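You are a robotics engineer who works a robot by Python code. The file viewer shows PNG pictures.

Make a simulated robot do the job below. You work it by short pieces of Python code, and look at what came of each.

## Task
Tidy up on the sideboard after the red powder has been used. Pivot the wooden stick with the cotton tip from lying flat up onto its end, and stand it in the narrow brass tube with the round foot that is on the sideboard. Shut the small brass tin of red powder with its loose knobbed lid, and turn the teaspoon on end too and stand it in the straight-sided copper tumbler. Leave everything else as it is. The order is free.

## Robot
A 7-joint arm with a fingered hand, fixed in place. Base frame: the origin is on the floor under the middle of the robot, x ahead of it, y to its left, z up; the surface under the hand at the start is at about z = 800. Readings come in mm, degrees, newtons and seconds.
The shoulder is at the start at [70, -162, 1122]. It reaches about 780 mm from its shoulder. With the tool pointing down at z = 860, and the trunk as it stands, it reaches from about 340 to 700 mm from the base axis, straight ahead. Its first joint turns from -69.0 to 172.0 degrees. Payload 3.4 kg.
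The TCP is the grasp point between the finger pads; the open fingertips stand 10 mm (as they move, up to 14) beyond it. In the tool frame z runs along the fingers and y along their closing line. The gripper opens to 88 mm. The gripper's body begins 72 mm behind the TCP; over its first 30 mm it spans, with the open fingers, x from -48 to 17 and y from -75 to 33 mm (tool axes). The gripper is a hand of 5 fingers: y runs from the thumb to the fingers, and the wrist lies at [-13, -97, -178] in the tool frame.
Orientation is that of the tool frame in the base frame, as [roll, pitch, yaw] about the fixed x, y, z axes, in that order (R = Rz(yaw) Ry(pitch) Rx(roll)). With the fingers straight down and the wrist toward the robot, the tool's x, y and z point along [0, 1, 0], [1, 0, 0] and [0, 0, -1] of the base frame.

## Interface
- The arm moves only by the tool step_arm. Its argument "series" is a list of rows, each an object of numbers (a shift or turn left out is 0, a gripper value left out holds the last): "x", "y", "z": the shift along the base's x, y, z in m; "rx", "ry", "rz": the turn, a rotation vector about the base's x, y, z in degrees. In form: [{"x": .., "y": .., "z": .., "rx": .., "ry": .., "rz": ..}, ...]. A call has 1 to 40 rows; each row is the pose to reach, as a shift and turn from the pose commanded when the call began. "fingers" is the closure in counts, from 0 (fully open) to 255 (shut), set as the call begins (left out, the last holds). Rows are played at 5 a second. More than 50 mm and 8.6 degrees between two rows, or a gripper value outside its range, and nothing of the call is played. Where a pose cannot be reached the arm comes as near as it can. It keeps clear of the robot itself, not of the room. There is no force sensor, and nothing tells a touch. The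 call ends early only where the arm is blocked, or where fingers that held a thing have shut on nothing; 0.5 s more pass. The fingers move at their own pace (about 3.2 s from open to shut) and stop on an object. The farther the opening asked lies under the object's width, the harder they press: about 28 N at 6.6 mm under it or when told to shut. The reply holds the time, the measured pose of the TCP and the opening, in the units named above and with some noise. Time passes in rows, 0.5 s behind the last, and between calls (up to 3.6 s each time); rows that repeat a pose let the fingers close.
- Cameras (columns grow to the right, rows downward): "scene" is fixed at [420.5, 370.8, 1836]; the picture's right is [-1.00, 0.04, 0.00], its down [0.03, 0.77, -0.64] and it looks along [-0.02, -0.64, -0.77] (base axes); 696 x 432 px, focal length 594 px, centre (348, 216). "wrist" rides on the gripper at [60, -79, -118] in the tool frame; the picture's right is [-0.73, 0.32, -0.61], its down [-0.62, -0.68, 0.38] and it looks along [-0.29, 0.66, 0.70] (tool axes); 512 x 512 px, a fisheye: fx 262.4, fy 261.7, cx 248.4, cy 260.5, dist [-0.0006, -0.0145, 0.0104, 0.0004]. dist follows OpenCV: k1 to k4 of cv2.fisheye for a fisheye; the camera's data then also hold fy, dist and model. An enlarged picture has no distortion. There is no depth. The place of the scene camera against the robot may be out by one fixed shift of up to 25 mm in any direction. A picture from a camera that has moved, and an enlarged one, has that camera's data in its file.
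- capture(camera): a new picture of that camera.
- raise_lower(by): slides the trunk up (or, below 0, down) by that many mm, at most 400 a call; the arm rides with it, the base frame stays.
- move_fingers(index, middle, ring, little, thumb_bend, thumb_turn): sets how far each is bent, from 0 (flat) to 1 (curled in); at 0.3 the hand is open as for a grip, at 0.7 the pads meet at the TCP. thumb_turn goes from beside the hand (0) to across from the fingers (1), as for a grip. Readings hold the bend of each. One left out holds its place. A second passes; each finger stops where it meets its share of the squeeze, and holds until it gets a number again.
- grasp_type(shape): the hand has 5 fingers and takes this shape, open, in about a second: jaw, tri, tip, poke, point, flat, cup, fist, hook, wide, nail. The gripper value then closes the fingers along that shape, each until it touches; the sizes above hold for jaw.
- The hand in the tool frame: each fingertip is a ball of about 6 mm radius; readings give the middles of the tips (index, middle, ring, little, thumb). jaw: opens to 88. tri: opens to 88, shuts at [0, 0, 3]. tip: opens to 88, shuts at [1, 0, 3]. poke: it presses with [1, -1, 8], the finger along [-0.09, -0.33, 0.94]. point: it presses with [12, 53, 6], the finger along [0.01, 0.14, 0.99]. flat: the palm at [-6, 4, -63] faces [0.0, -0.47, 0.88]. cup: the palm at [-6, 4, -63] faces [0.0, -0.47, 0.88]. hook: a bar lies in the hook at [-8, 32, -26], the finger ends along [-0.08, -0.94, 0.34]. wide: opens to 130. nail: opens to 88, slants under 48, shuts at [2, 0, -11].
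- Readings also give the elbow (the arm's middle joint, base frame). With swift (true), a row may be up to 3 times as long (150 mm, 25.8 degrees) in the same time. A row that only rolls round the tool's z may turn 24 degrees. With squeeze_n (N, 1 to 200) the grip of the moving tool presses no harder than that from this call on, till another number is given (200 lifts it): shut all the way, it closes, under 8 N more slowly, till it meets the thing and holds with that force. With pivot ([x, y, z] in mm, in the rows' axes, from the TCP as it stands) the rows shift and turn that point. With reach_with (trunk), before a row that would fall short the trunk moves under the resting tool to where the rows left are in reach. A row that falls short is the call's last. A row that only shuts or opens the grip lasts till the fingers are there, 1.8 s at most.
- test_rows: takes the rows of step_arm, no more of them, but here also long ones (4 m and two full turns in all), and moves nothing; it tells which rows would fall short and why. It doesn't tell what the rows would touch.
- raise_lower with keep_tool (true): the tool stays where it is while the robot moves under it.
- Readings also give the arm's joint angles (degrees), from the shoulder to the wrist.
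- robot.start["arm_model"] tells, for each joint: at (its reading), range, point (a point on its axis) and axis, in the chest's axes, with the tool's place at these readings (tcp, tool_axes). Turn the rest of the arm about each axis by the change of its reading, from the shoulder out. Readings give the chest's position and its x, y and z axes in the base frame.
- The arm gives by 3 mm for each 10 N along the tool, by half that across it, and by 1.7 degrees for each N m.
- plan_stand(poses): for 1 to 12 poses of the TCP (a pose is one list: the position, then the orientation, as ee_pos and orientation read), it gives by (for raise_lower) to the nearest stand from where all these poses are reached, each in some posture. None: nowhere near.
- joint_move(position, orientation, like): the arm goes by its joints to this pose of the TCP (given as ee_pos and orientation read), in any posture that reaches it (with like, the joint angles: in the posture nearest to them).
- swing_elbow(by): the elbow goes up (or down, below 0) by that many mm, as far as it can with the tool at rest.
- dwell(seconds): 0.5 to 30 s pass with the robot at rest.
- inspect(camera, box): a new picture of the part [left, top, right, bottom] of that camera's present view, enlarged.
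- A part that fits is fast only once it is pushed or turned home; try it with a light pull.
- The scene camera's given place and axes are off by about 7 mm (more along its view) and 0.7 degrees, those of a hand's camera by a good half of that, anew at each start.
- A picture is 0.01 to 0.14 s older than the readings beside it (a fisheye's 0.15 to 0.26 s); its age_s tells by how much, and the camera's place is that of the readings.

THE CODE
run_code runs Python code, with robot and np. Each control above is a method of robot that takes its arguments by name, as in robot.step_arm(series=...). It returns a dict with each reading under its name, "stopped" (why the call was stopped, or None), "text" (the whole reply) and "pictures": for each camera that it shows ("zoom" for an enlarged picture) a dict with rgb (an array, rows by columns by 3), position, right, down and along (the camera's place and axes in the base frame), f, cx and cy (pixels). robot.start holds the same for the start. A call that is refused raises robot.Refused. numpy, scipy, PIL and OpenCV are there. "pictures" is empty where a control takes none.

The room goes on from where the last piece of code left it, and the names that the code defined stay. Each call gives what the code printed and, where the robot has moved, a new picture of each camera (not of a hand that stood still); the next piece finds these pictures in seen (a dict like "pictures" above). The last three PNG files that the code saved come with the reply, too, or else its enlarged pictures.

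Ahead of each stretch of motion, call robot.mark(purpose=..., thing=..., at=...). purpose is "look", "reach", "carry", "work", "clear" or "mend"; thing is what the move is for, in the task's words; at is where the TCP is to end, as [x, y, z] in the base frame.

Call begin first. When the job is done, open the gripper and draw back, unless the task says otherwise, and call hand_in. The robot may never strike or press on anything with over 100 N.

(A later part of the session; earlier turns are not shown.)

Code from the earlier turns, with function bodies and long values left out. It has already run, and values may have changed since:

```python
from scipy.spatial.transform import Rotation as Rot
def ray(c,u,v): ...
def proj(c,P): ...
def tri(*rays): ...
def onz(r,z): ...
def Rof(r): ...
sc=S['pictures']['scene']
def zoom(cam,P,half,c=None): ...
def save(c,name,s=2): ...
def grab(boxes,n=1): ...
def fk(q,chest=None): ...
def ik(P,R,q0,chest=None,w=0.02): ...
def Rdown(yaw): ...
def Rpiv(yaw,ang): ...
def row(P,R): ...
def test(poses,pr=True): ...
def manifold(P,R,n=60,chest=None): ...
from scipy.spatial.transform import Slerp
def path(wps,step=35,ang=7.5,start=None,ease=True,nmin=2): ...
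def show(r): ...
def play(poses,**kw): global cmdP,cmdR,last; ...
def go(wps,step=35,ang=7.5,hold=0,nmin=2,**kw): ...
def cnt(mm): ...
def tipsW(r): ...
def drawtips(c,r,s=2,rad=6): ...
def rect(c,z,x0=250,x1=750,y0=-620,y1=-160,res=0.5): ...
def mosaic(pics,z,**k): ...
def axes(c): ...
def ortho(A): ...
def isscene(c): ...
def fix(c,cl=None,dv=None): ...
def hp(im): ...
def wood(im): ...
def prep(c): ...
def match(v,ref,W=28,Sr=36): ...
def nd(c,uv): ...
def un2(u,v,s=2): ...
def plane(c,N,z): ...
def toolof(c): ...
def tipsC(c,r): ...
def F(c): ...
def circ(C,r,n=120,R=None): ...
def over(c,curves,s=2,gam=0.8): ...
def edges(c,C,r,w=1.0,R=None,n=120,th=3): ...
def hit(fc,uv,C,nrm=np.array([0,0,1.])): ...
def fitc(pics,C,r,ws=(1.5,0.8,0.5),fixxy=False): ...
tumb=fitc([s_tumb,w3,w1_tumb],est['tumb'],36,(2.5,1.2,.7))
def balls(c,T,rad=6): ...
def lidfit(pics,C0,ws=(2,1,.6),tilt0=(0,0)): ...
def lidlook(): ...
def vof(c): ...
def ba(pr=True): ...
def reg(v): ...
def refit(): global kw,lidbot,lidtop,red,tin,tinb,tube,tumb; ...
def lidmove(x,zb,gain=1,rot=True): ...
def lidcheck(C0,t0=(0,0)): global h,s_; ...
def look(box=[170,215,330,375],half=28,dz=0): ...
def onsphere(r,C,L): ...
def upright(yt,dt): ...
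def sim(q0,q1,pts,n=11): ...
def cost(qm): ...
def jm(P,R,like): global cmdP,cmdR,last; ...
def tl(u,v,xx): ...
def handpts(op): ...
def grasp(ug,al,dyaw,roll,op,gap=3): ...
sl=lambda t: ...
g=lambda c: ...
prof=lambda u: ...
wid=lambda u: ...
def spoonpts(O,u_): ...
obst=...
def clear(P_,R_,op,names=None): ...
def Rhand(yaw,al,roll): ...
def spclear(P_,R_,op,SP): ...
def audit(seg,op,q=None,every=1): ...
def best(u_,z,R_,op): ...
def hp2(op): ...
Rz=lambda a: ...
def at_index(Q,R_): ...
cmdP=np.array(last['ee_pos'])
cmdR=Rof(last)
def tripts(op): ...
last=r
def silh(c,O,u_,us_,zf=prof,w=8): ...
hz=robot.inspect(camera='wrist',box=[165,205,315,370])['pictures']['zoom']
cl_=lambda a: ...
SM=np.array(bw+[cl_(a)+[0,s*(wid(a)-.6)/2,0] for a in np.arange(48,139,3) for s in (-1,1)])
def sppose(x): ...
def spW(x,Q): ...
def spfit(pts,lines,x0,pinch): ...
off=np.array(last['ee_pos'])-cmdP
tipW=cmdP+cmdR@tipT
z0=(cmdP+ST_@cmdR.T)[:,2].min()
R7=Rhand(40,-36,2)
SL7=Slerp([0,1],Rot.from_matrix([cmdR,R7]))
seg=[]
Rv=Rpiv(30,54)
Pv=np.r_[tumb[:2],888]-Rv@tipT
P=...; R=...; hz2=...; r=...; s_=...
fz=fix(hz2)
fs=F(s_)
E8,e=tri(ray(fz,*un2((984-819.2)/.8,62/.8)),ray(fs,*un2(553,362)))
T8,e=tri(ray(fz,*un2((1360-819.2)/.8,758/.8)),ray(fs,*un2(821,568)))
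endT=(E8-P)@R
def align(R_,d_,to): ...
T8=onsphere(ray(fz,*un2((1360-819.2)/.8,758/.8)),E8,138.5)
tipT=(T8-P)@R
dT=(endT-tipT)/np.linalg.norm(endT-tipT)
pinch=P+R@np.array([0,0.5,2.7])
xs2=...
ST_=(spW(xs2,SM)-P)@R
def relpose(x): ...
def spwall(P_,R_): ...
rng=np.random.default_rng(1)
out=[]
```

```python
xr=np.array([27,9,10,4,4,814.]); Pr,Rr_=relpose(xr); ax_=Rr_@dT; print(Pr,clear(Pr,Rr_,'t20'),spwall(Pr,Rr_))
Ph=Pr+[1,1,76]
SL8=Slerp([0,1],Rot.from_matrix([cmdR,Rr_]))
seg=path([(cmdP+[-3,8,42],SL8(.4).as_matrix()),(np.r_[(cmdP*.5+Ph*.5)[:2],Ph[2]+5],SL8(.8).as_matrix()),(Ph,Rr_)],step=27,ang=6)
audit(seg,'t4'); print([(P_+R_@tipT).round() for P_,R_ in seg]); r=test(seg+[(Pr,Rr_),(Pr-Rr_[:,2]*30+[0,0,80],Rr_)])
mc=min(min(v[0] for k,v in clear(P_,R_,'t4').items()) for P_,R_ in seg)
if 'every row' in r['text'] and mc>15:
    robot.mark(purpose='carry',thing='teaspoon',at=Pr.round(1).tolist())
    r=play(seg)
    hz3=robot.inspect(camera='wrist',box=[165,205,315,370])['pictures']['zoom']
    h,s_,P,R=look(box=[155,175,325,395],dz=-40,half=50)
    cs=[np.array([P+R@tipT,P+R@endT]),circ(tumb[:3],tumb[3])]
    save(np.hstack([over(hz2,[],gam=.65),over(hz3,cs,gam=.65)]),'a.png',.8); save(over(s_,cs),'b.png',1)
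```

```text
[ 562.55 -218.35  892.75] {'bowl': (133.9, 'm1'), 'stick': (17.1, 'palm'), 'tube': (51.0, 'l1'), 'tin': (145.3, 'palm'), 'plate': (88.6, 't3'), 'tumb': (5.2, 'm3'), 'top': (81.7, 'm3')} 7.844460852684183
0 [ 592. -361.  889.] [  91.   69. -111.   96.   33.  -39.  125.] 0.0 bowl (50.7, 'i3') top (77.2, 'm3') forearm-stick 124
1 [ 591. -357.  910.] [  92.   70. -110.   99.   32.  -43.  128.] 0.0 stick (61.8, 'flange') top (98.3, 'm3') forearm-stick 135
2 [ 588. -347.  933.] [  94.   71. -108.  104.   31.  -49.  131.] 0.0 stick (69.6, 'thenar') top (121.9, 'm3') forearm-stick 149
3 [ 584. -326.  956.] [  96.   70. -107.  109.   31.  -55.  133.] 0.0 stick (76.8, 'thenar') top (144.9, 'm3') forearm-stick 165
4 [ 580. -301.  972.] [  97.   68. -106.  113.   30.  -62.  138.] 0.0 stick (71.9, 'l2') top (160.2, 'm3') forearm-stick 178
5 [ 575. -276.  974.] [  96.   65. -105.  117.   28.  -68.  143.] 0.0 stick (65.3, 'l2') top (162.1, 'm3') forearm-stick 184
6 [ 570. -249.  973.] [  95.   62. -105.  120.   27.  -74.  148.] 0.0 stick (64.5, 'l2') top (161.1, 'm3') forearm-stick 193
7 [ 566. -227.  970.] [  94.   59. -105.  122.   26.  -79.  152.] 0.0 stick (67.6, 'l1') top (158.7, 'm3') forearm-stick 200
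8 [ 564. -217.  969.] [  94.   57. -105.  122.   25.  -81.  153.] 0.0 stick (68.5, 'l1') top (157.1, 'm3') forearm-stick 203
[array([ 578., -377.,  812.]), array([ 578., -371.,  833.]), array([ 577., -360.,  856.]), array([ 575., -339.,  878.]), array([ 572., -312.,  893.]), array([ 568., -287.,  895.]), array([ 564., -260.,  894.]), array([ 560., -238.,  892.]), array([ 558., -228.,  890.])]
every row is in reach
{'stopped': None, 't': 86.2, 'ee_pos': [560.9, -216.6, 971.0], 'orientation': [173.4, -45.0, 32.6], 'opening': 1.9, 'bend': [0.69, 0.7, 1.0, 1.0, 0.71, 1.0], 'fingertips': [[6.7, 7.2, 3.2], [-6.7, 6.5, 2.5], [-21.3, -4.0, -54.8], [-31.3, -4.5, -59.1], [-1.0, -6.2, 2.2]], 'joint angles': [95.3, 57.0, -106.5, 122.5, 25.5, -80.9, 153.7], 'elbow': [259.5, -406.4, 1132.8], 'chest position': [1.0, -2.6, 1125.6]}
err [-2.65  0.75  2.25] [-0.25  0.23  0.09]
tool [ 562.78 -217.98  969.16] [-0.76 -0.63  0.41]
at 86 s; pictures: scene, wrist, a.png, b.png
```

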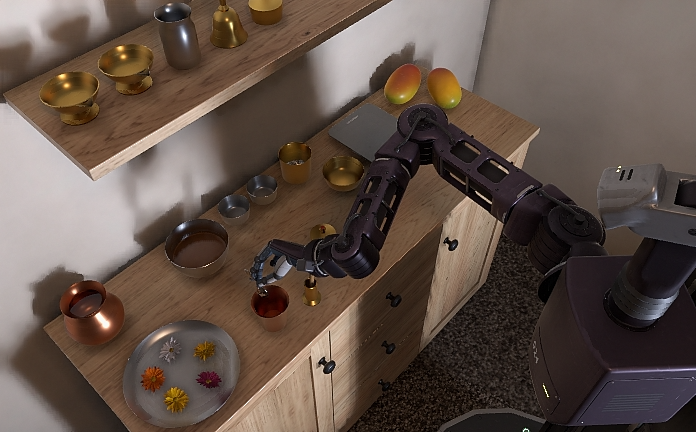

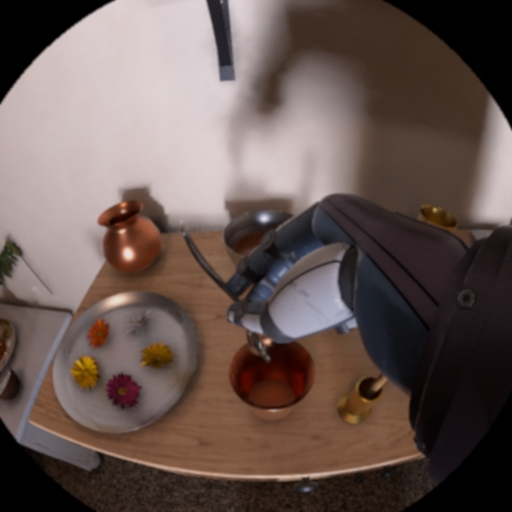

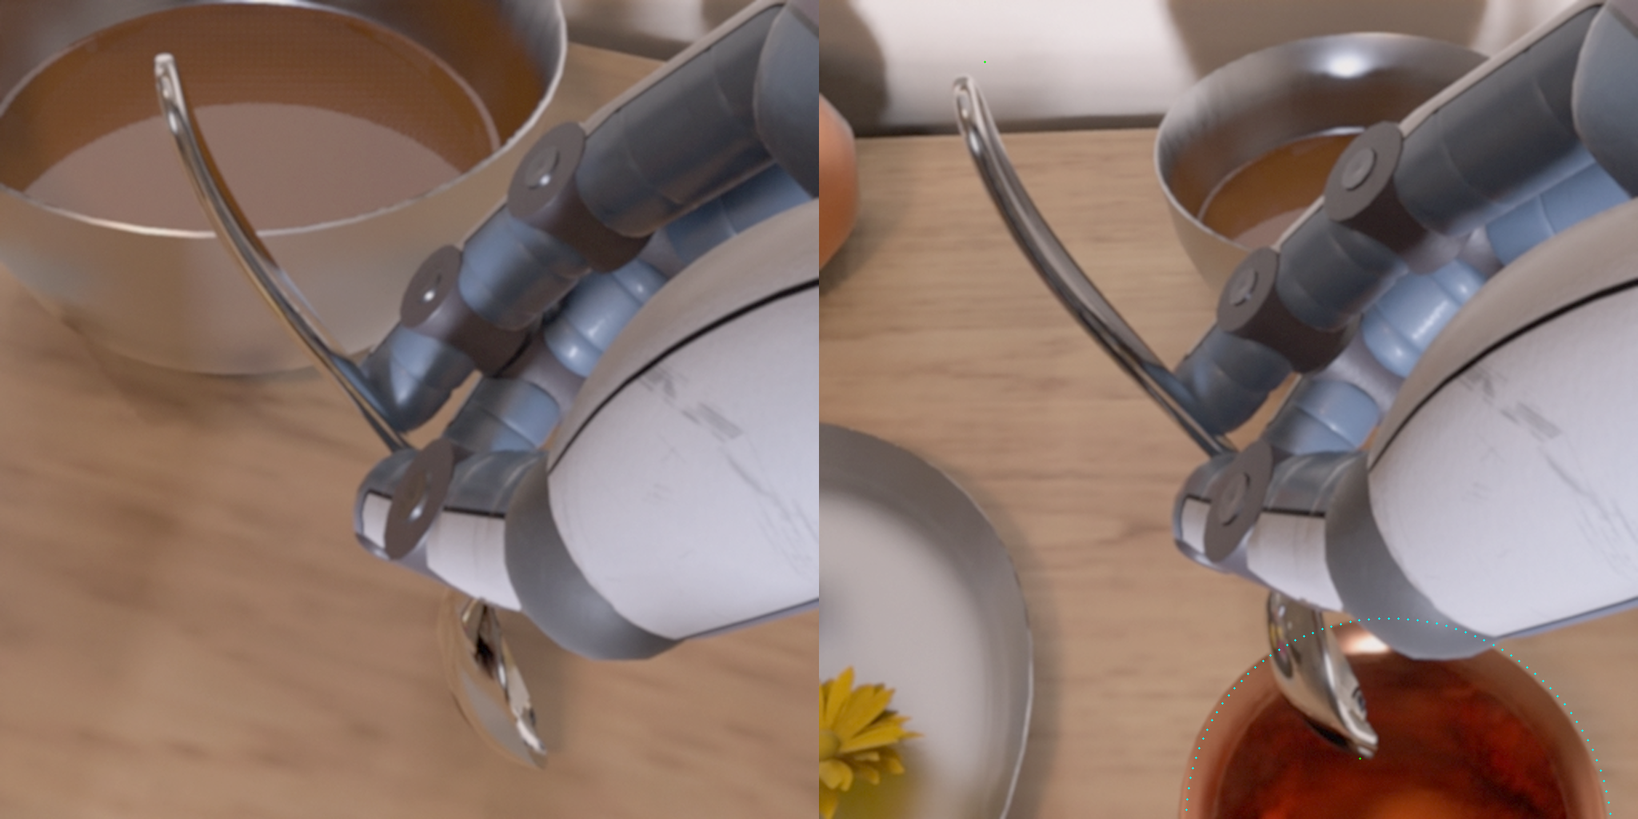

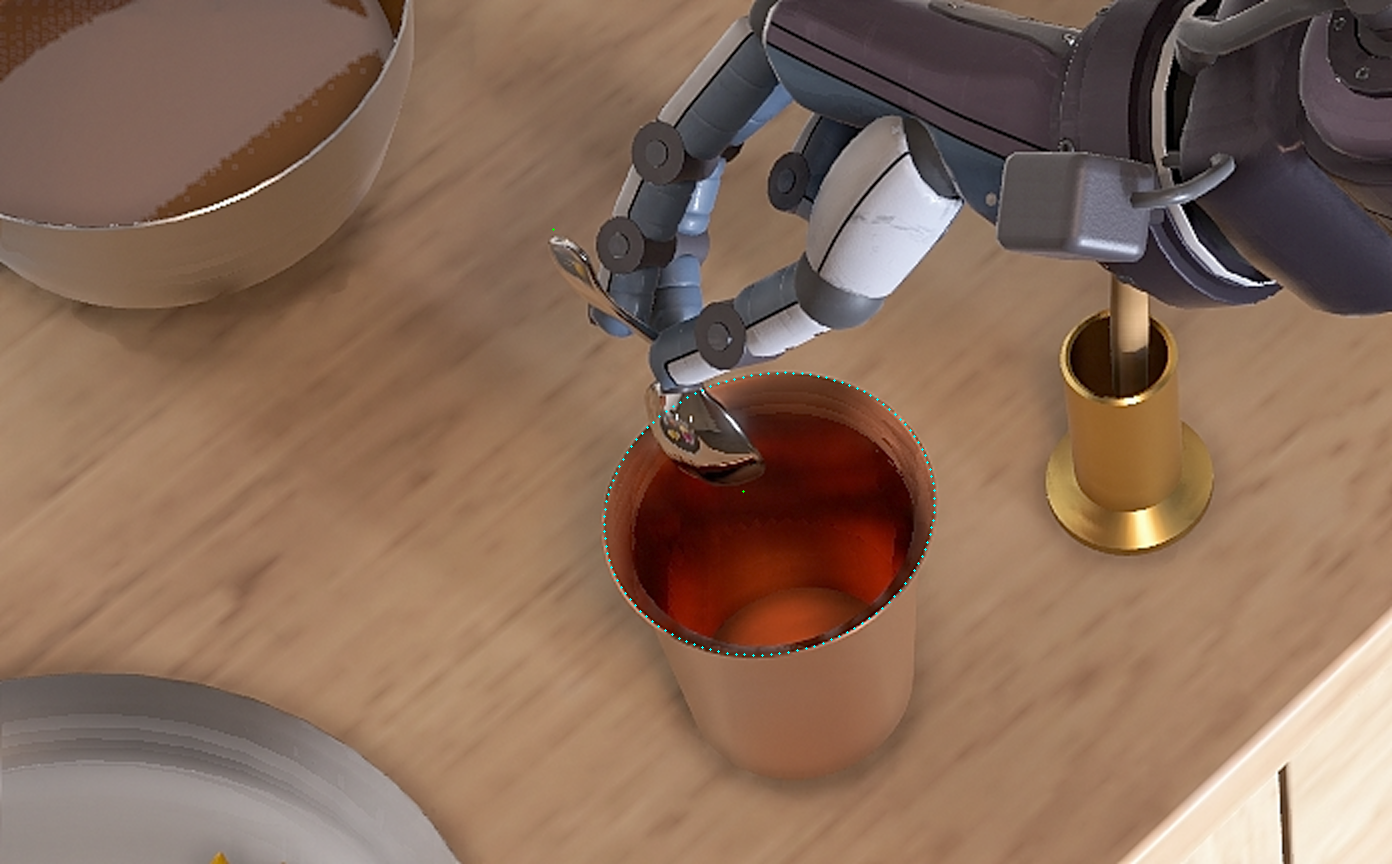

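```python
robot.mark(purpose='carry',thing='teaspoon',at=[float(x) for x in Pr])
r=go([(Pr,Rr_)],step=18)
h=robot.capture(camera='wrist')['pictures']['wrist']
z=zoom('scene',np.array([tumb[0],tumb[1],870]),45,F(sc))
from PIL import Image
Image.fromarray(z['rgb']).save('a.png')
z2=robot.inspect(camera='wrist',box=[130,170,380,420])['pictures']['zoom']
Image.fromarray(z2['rgb']).save('b.png')
```

```text
{'stopped': None, 't': 87.6, 'ee_pos': [562.0, -219.3, 893.7], 'orientation': [173.5, -45.1, 32.6], 'opening': 2.1, 'bend': [0.69, 0.7, 1.0, 1.0, 0.7, 1.0], 'fingertips': [[7.9, 6.9, 2.8], [-6.7, 6.5, 2.5], [-21.3, -4.0, -54.8], [-31.3, -4.5, -59.1], [-0.2, -6.1, 2.1]], 'joint angles': [86.1, 54.8, -110.9, 118.2, 14.4, -77.6, 161.3], 'elbow': [268.6, -396.2, 1095.7], 'chest position': [2.2, -2.7, 1121.7]}
err [-0.55 -0.95  0.95] [-0.14  0.18  0.16]
at 88 s; pictures: scene, wrist, a.png, b.png
```

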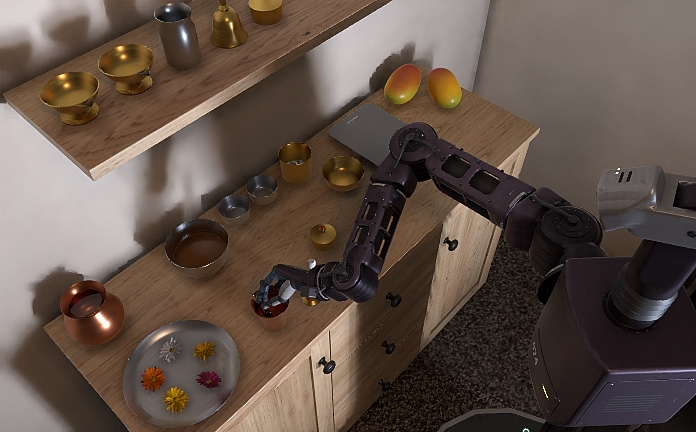

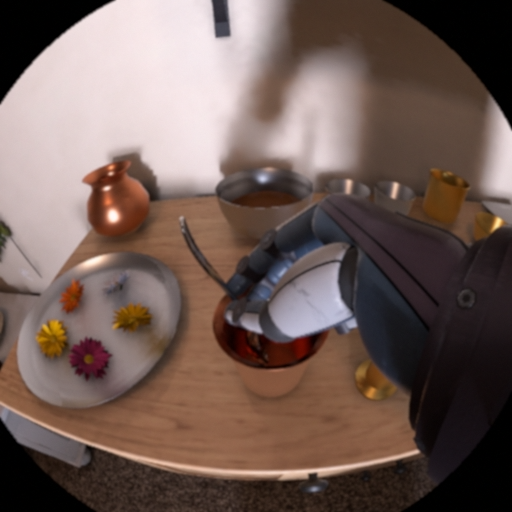

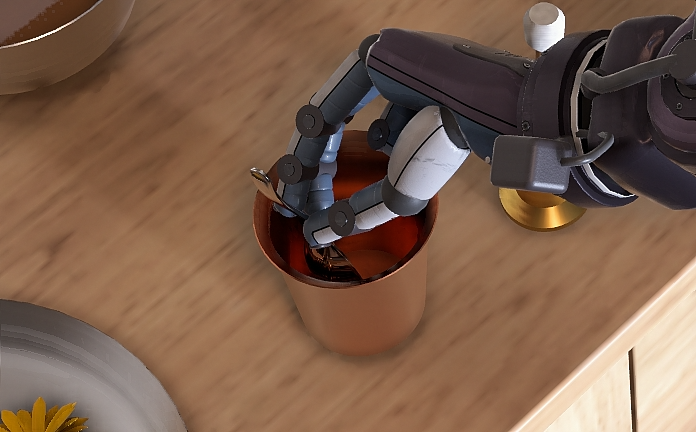

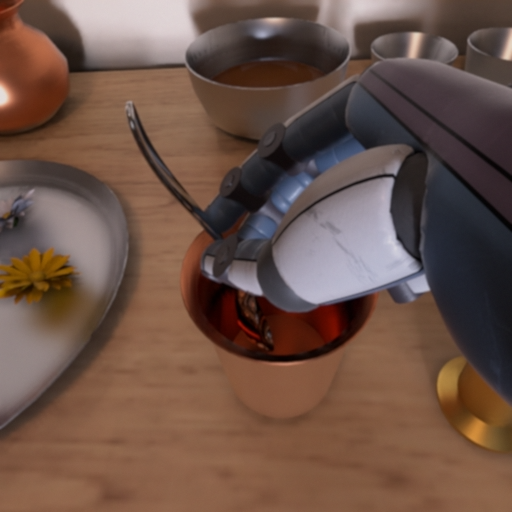

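```python
Pb=Pr-Rr_[:,2]*30+np.array([0,0,80])
robot.mark(purpose='clear',thing='teaspoon',at=[float(x) for x in Pb])
r=play([(cmdP,cmdR)],fingers=cnt(20))
z=zoom('scene',np.array([tumb[0],tumb[1],870]),45,F(sc))
Image.fromarray(z['rgb']).save('a.png')
z2=robot.inspect(camera='wrist',box=[130,170,380,420])['pictures']['zoom']
Image.fromarray(z2['rgb']).save('b.png')
```

```text
{'stopped': None, 't': 89.2, 'ee_pos': [562.0, -219.5, 894.0], 'orientation': [173.5, -45.1, 32.5], 'opening': 19.4, 'bend': [0.61, 0.61, 0.96, 0.97, 0.61, 1.0], 'fingertips': [[7.5, 15.5, 3.6], [-6.9, 16.3, 3.1], [-20.8, -6.3, -48.3], [-30.8, -6.2, -52.7], [1.2, -16.2, 2.1]], 'joint angles': [86.1, 54.9, -110.9, 118.2, 14.5, -77.6, 161.3], 'elbow': [268.6, -396.2, 1095.7], 'chest position': [2.2, -2.7, 1121.7]}
err [-0.55 -1.15  1.25] [-0.14  0.18  0.06]
at 89 s; pictures: scene, wrist, a.png, b.png
```

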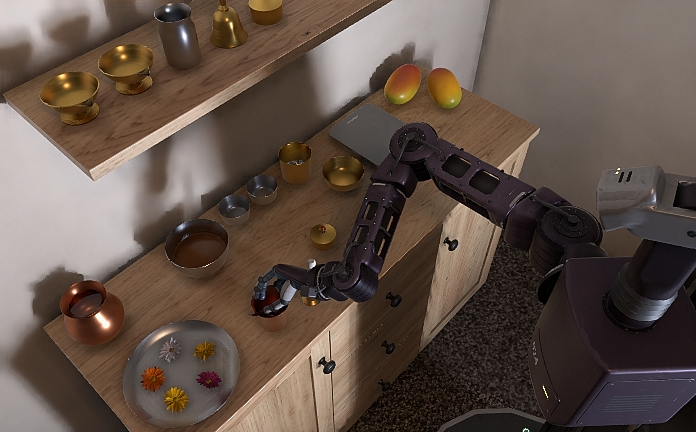

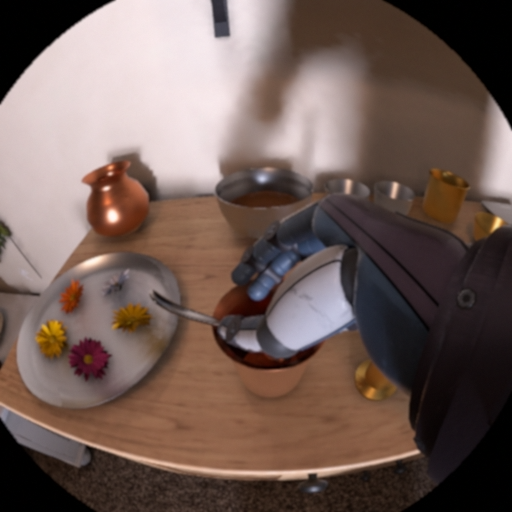

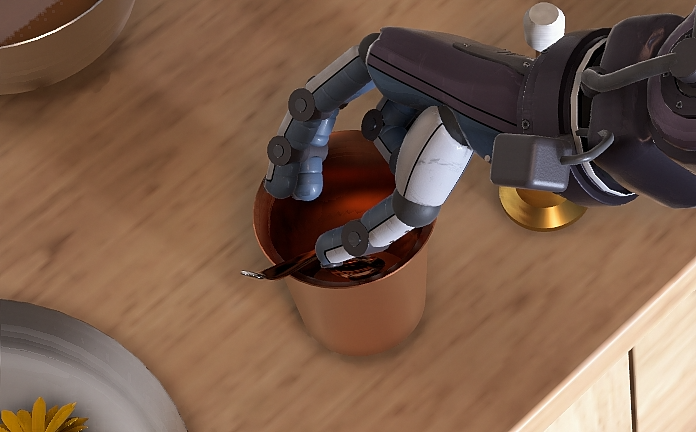

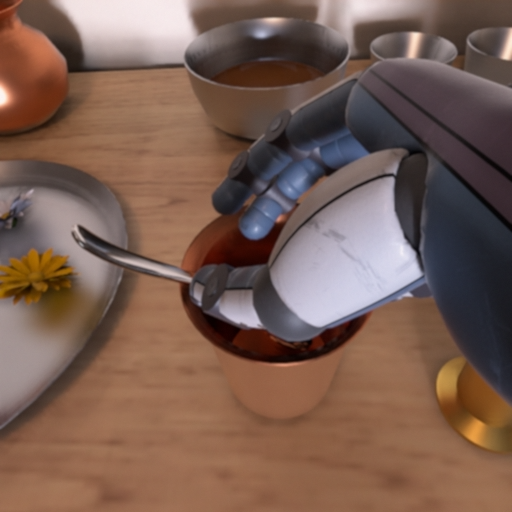

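```python
z3=zoom('scene',np.array([565,-200,890]),22,F(sc))
Image.fromarray(z3['rgb']).save('a.png')
z4=robot.inspect(camera='wrist',box=[140,260,280,400])['pictures']['zoom']
Image.fromarray(z4['rgb']).save('b.png')
R=Rof(last);P=np.array(last['ee_pos'])
print([P+R@np.array(t) for t in last['fingertips']])
```

```text
[array([ 576.05, -229.29,  898.03]), array([ 567.52, -235.6 ,  888.24]), array([ 515.07, -235.49,  912.64]), array([ 506.29, -240.62,  908.65]), array([ 556.54, -204.18,  892.08])]
at 89 s; pictures: a.png, b.png
```

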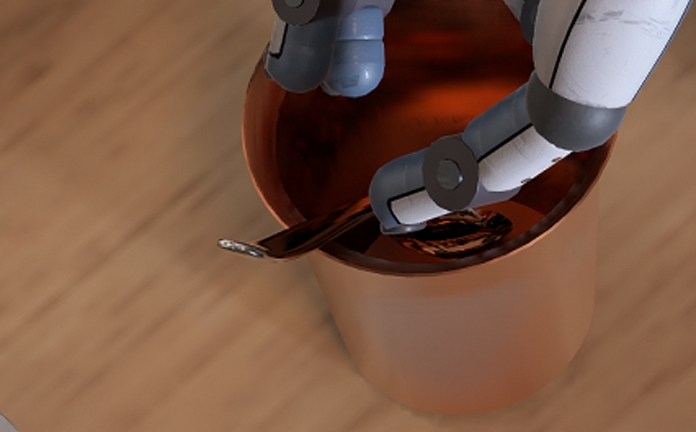

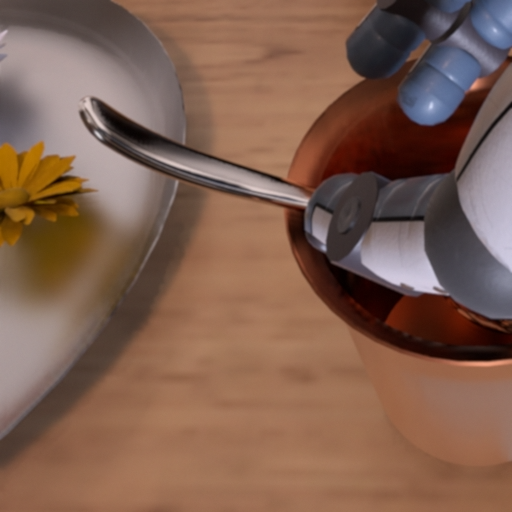

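```python
E,res=tri(ray(F(z3),220,242),ray(F(z4),85,99)); print(E,res)
# handle near the rim
print(tri(ray(F(z3),345,218),ray(F(z4),300,197)))
print(onz(F(z3),510,222,805) if True else '')
P1=Pr-Rr_[:,2]*14+np.array([0,0,14]); Pb=Pr-Rr_[:,2]*30+np.array([0,0,80])
pp=path([(P1,Rr_),(Pb,Rr_)],step=25)
for p in pp: print(np.round(p[0]),clear(p[0],p[1],'t20',['tumb','stick']),clear(p[0],p[1],'t50',['tumb','stick']))
print(obst)
test(pp)
```

```text
[ 584.68 -178.53  917.42] [array([-0.22,  0.52, -0.35]), array([ 0.22, -0.52,  0.35])]
(array([ 566.43, -200.72,  888.03]), [array([-0.16,  0.33, -0.22]), array([ 0.16, -0.33,  0.22])])
Traceback (most recent call last):
  File "code88", line 4, in <module>
    print(onz(F(z3),510,222,805) if True else '')
          ~~~^^^^^^^^^^^^^^^^^^^
TypeError: onz() takes 2 positional arguments but 4 were given
at 89 s; pictures: none, as the robot has not moved
```

```python
P1=Pr-Rr_[:,2]*22+np.array([0,0,5]); Pb=Pr-Rr_[:,2]*70+np.array([0,0,70])
pp=path([(P1,Rr_),(Pb,Rr_)],step=25)
for p in pp: print(np.round(p[0]),clear(p[0],p[1],'t20',['tumb','stick']),clear(p[0],p[1],'t50',['tumb','stick']))
print(obst)
r_=test(pp); print(r_['text'])
```

```text
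[ 557. -221.  899.] {'stick': (12.6, 'palm'), 'tumb': (11.5, 'm3')} {'stick': (12.6, 'palm'), 'tumb': (12.5, 't3')}
[ 547. -225.  914.] {'stick': (13.4, 'palm'), 'tumb': (26.8, 'm3')} {'stick': (13.4, 'palm'), 'tumb': (27.3, 't3')}
[ 537. -229.  936.] {'stick': (25.7, 'l1'), 'tumb': (48.6, 'm3')} {'stick': (25.7, 'l1'), 'tumb': (49.3, 't3')}
[ 528. -233.  959.] {'stick': (38.3, 'l1'), 'tumb': (71.6, 'm3')} {'stick': (38.3, 'l1'), 'tumb': (72.6, 't3')}
[ 521. -236.  984.] {'stick': (59.7, 'l1'), 'tumb': (96.0, 'm3')} {'stick': (59.7, 'l1'), 'tumb': (97.2, 'm3')}
[ 518. -238. 1003.] {'stick': (78.4, 'l1'), 'tumb': (115.2, 'm3')} {'stick': (78.4, 'l1'), 'tumb': (116.5, 'm3')}
[ 517. -238. 1012.] {'stick': (87.1, 'l1'), 'tumb': (124.0, 'm3')} {'stick': (87.1, 'l1'), 'tumb': (125.3, 'm3')}
{'bowl': (array([ 714.1 , -389.88]), 65.5, 862), 'stick': (array([ 472.34, -292.65]), 10, 919), 'tube': (array([ 477.11, -284.81]), 14, 854), 'tin': (array([ 451.91, -431.29]), 29, 850), 'plate': (array([ 717.  , -124.39]), 108, 825)}
every row is in reach
every row is in reach
fingertips at the last pose, as now bent (base frame): [[530.0, -249.0, 1017.0], [521.0, -255.0, 1007.0], [469.0, -255.0, 1031.0], [459.0, -259.0, 1027.0], [510.0, -224.0, 1010.0]]
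at 89 s; pictures: scene, wrist
```

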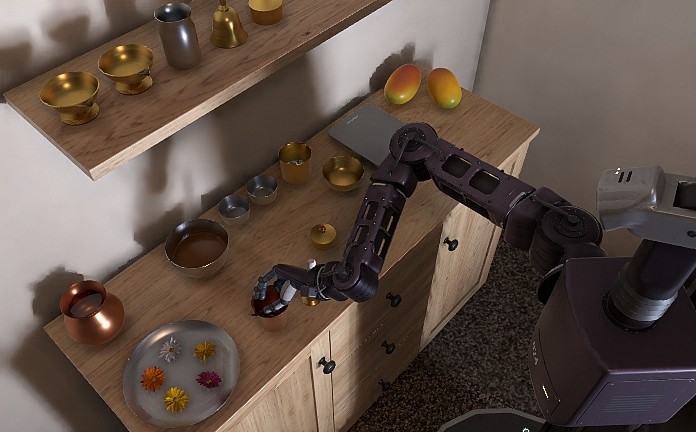

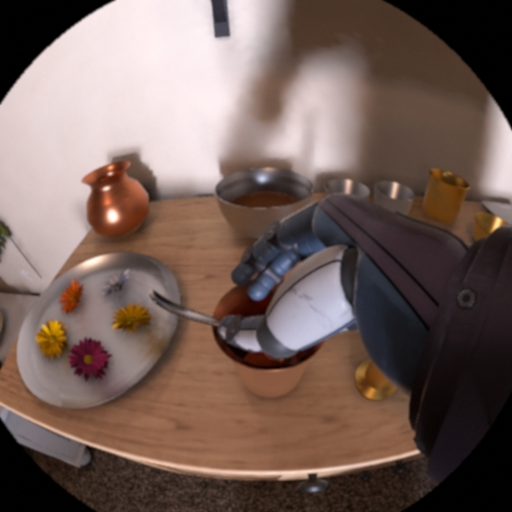

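```python
P1=Pr-Rr_[:,2]*15+np.array([0,0,14]); Pb=Pr-Rr_[:,2]*75+np.array([0,0,85])
pp=path([(P1,Rr_),(Pb,Rr_)],step=22)
for p in pp: print(np.round(p[0]),clear(p[0],p[1],'t20',['tumb','stick']),clear(p[0],p[1],'t70',['tumb','stick']))
r_=test(pp)
if 'every row is in reach' in r_['text']:
    robot.mark(purpose='clear',thing='teaspoon',at=[float(x) for x in Pb])
    r=play(pp,fingers=0)
    z=zoom('scene',np.array([520,-270,860]),48,F(sc))
    Image.fromarray(z['rgb']).save('a.png')
    z2=robot.inspect(camera='wrist',box=[170,270,410,510])['pictures']['zoom']
    Image.fromarray(z2['rgb']).save('b.png')
    z5=zoom('scene',np.array([451.5,-431,825]),22,F(sc))
    Image.fromarray(z5['rgb']).save('c.png')
```

```text
[ 560. -220.  900.] {'stick': (15.0, 'palm'), 'tumb': (12.3, 'm3')} {'stick': (15.0, 'palm'), 'tumb': (14.3, 'm3')}
[ 553. -222.  916.] {'stick': (18.4, 'palm'), 'tumb': (28.8, 'm3')} {'stick': (18.4, 'palm'), 'tumb': (30.8, 'm3')}
[ 545. -226.  939.] {'stick': (32.6, 'l1'), 'tumb': (51.0, 'm3')} {'stick': (32.6, 'l1'), 'tumb': (52.3, 't3')}
[ 537. -230.  961.] {'stick': (43.7, 'l1'), 'tumb': (73.2, 'm3')} {'stick': (43.7, 'l1'), 'tumb': (74.4, 't3')}
[ 529. -233.  983.] {'stick': (61.0, 'l1'), 'tumb': (95.5, 'm3')} {'stick': (61.0, 'l1'), 'tumb': (96.9, 't3')}
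[ 521. -236. 1006.] {'stick': (81.5, 'l1'), 'tumb': (118.0, 'm3')} {'stick': (81.5, 'l1'), 'tumb': (119.7, 't3')}
[ 516. -239. 1023.] {'stick': (98.0, 'l1'), 'tumb': (135.0, 'm3')} {'stick': (98.0, 'l1'), 'tumb': (137.0, 't3')}
[ 513. -240. 1030.] {'stick': (105.4, 'l1'), 'tumb': (142.6, 'm3')} {'stick': (105.4, 'l1'), 'tumb': (144.7, 't3')}
every row is in reach
{'stopped': None, 't': 91.4, 'ee_pos': [511.0, -240.9, 1031.3], 'orientation': [173.5, -45.1, 32.5], 'opening': 83.5, 'bend': [0.31, 0.3, 0.95, 0.96, 0.32, 0.97], 'fingertips': [[8.2, 49.8, 2.3], [-7.0, 49.2, 3.5], [-20.4, -6.1, -46.3], [-30.4, -7.5, -51.8], [-0.5, -50.1, 1.2]], 'joint angles': [121.1, 64.5, -122.5, 134.5, 36.2, -81.0, 153.8], 'elbow': [210.0, -428.1, 1189.7], 'chest position': [0.4, -2.0, 1122.7]}
err [-2.28 -1.27  1.16] [-0.14  0.18  0.06]
at 91 s; pictures: scene, wrist, a.png, b.png, c.png
```

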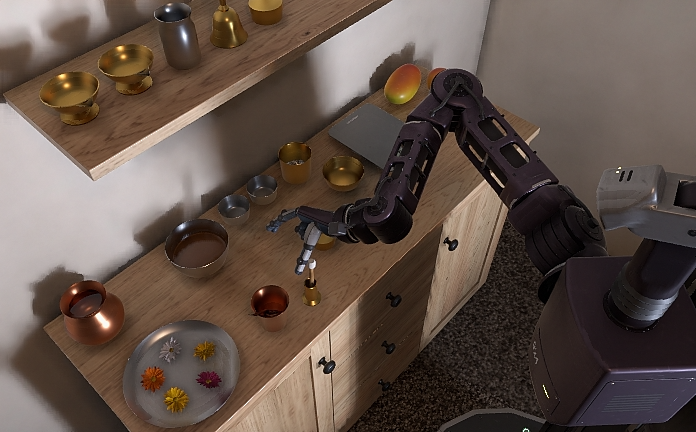

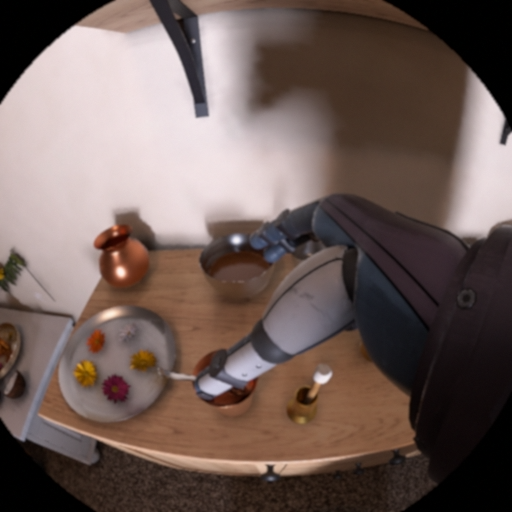

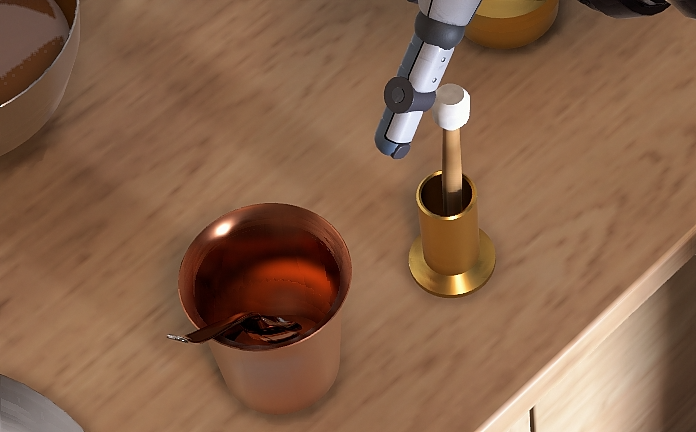

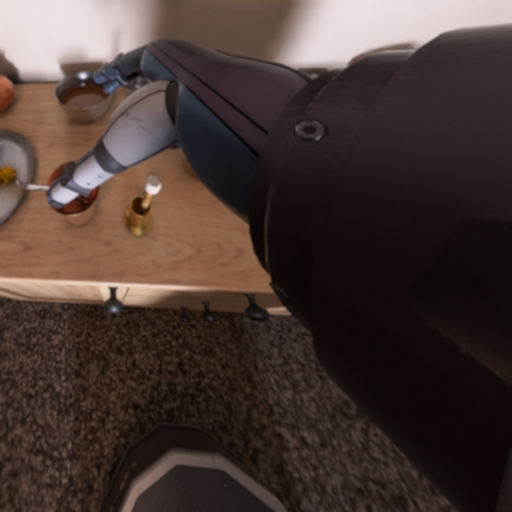

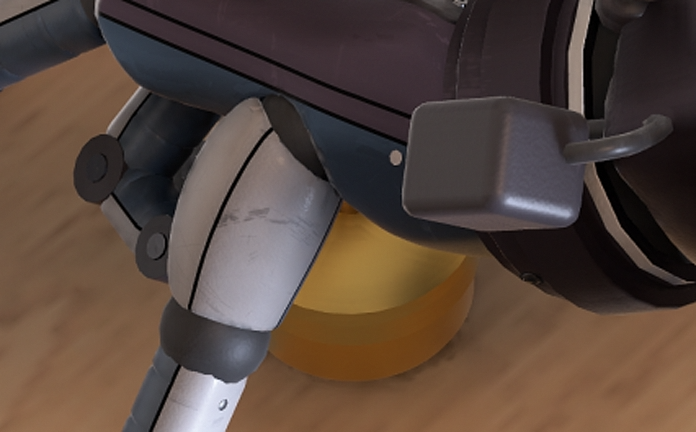

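```python
now=robot.capture(camera='scene')['pictures']['scene']
Image.fromarray(np.vstack([sc['rgb'],now['rgb']])).resize((1044,1296)).save('a.png')
z3=zoom('scene',np.array([560,-215,860]),26,F(sc))
Image.fromarray(z3['rgb']).save('b.png')
z4=robot.inspect(camera='wrist',box=[145,320,265,440])['pictures']['zoom']
Image.fromarray(z4['rgb']).save('c.png')
```

```text
at 91 s; pictures: a.png, b.png, c.png
```

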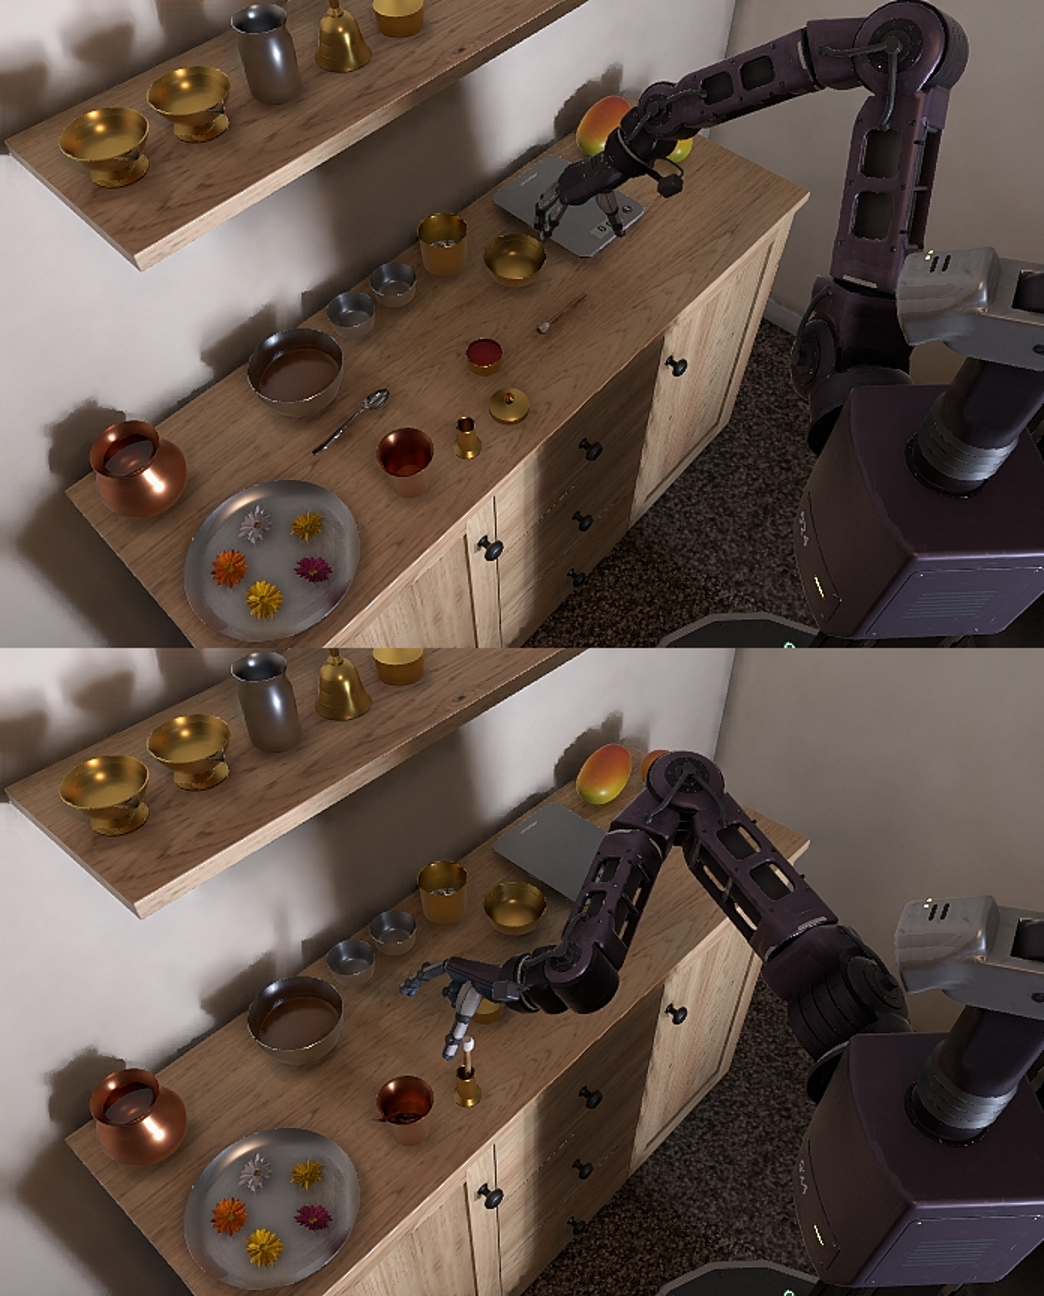

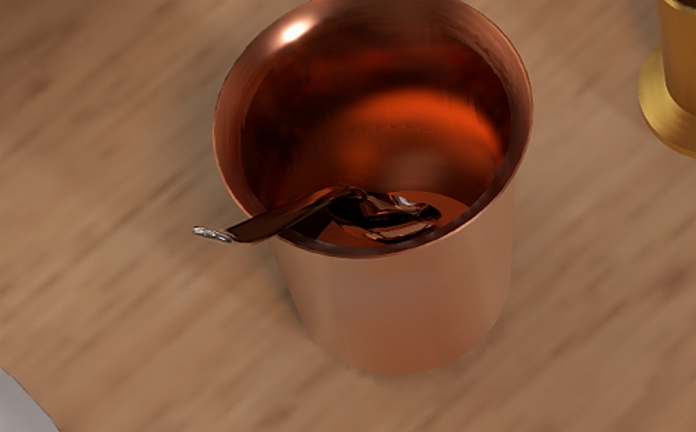

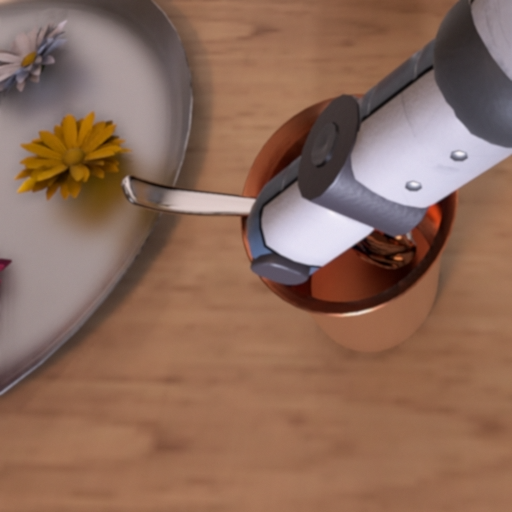

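```python
E,res=tri(ray(F(z3),194,229),ray(F(z4),123,187)); print(E,res)
T=onz(ray(F(z3),440,215),803); print(T,np.linalg.norm(E-T),np.degrees(np.arccos((E-T)[2]/np.linalg.norm(E-T))))
```

```text
[ 584.35 -178.68  917.56] [array([-0.58,  0.46, -0.37]), array([ 0.58, -0.46,  0.37])]
[ 544.69 -249.66  803.  ] 140.4799336087007 35.366124648000444
at 91 s; pictures: none, as the robot has not moved
```

Request:
hand_in()

```text
Handed in.
```

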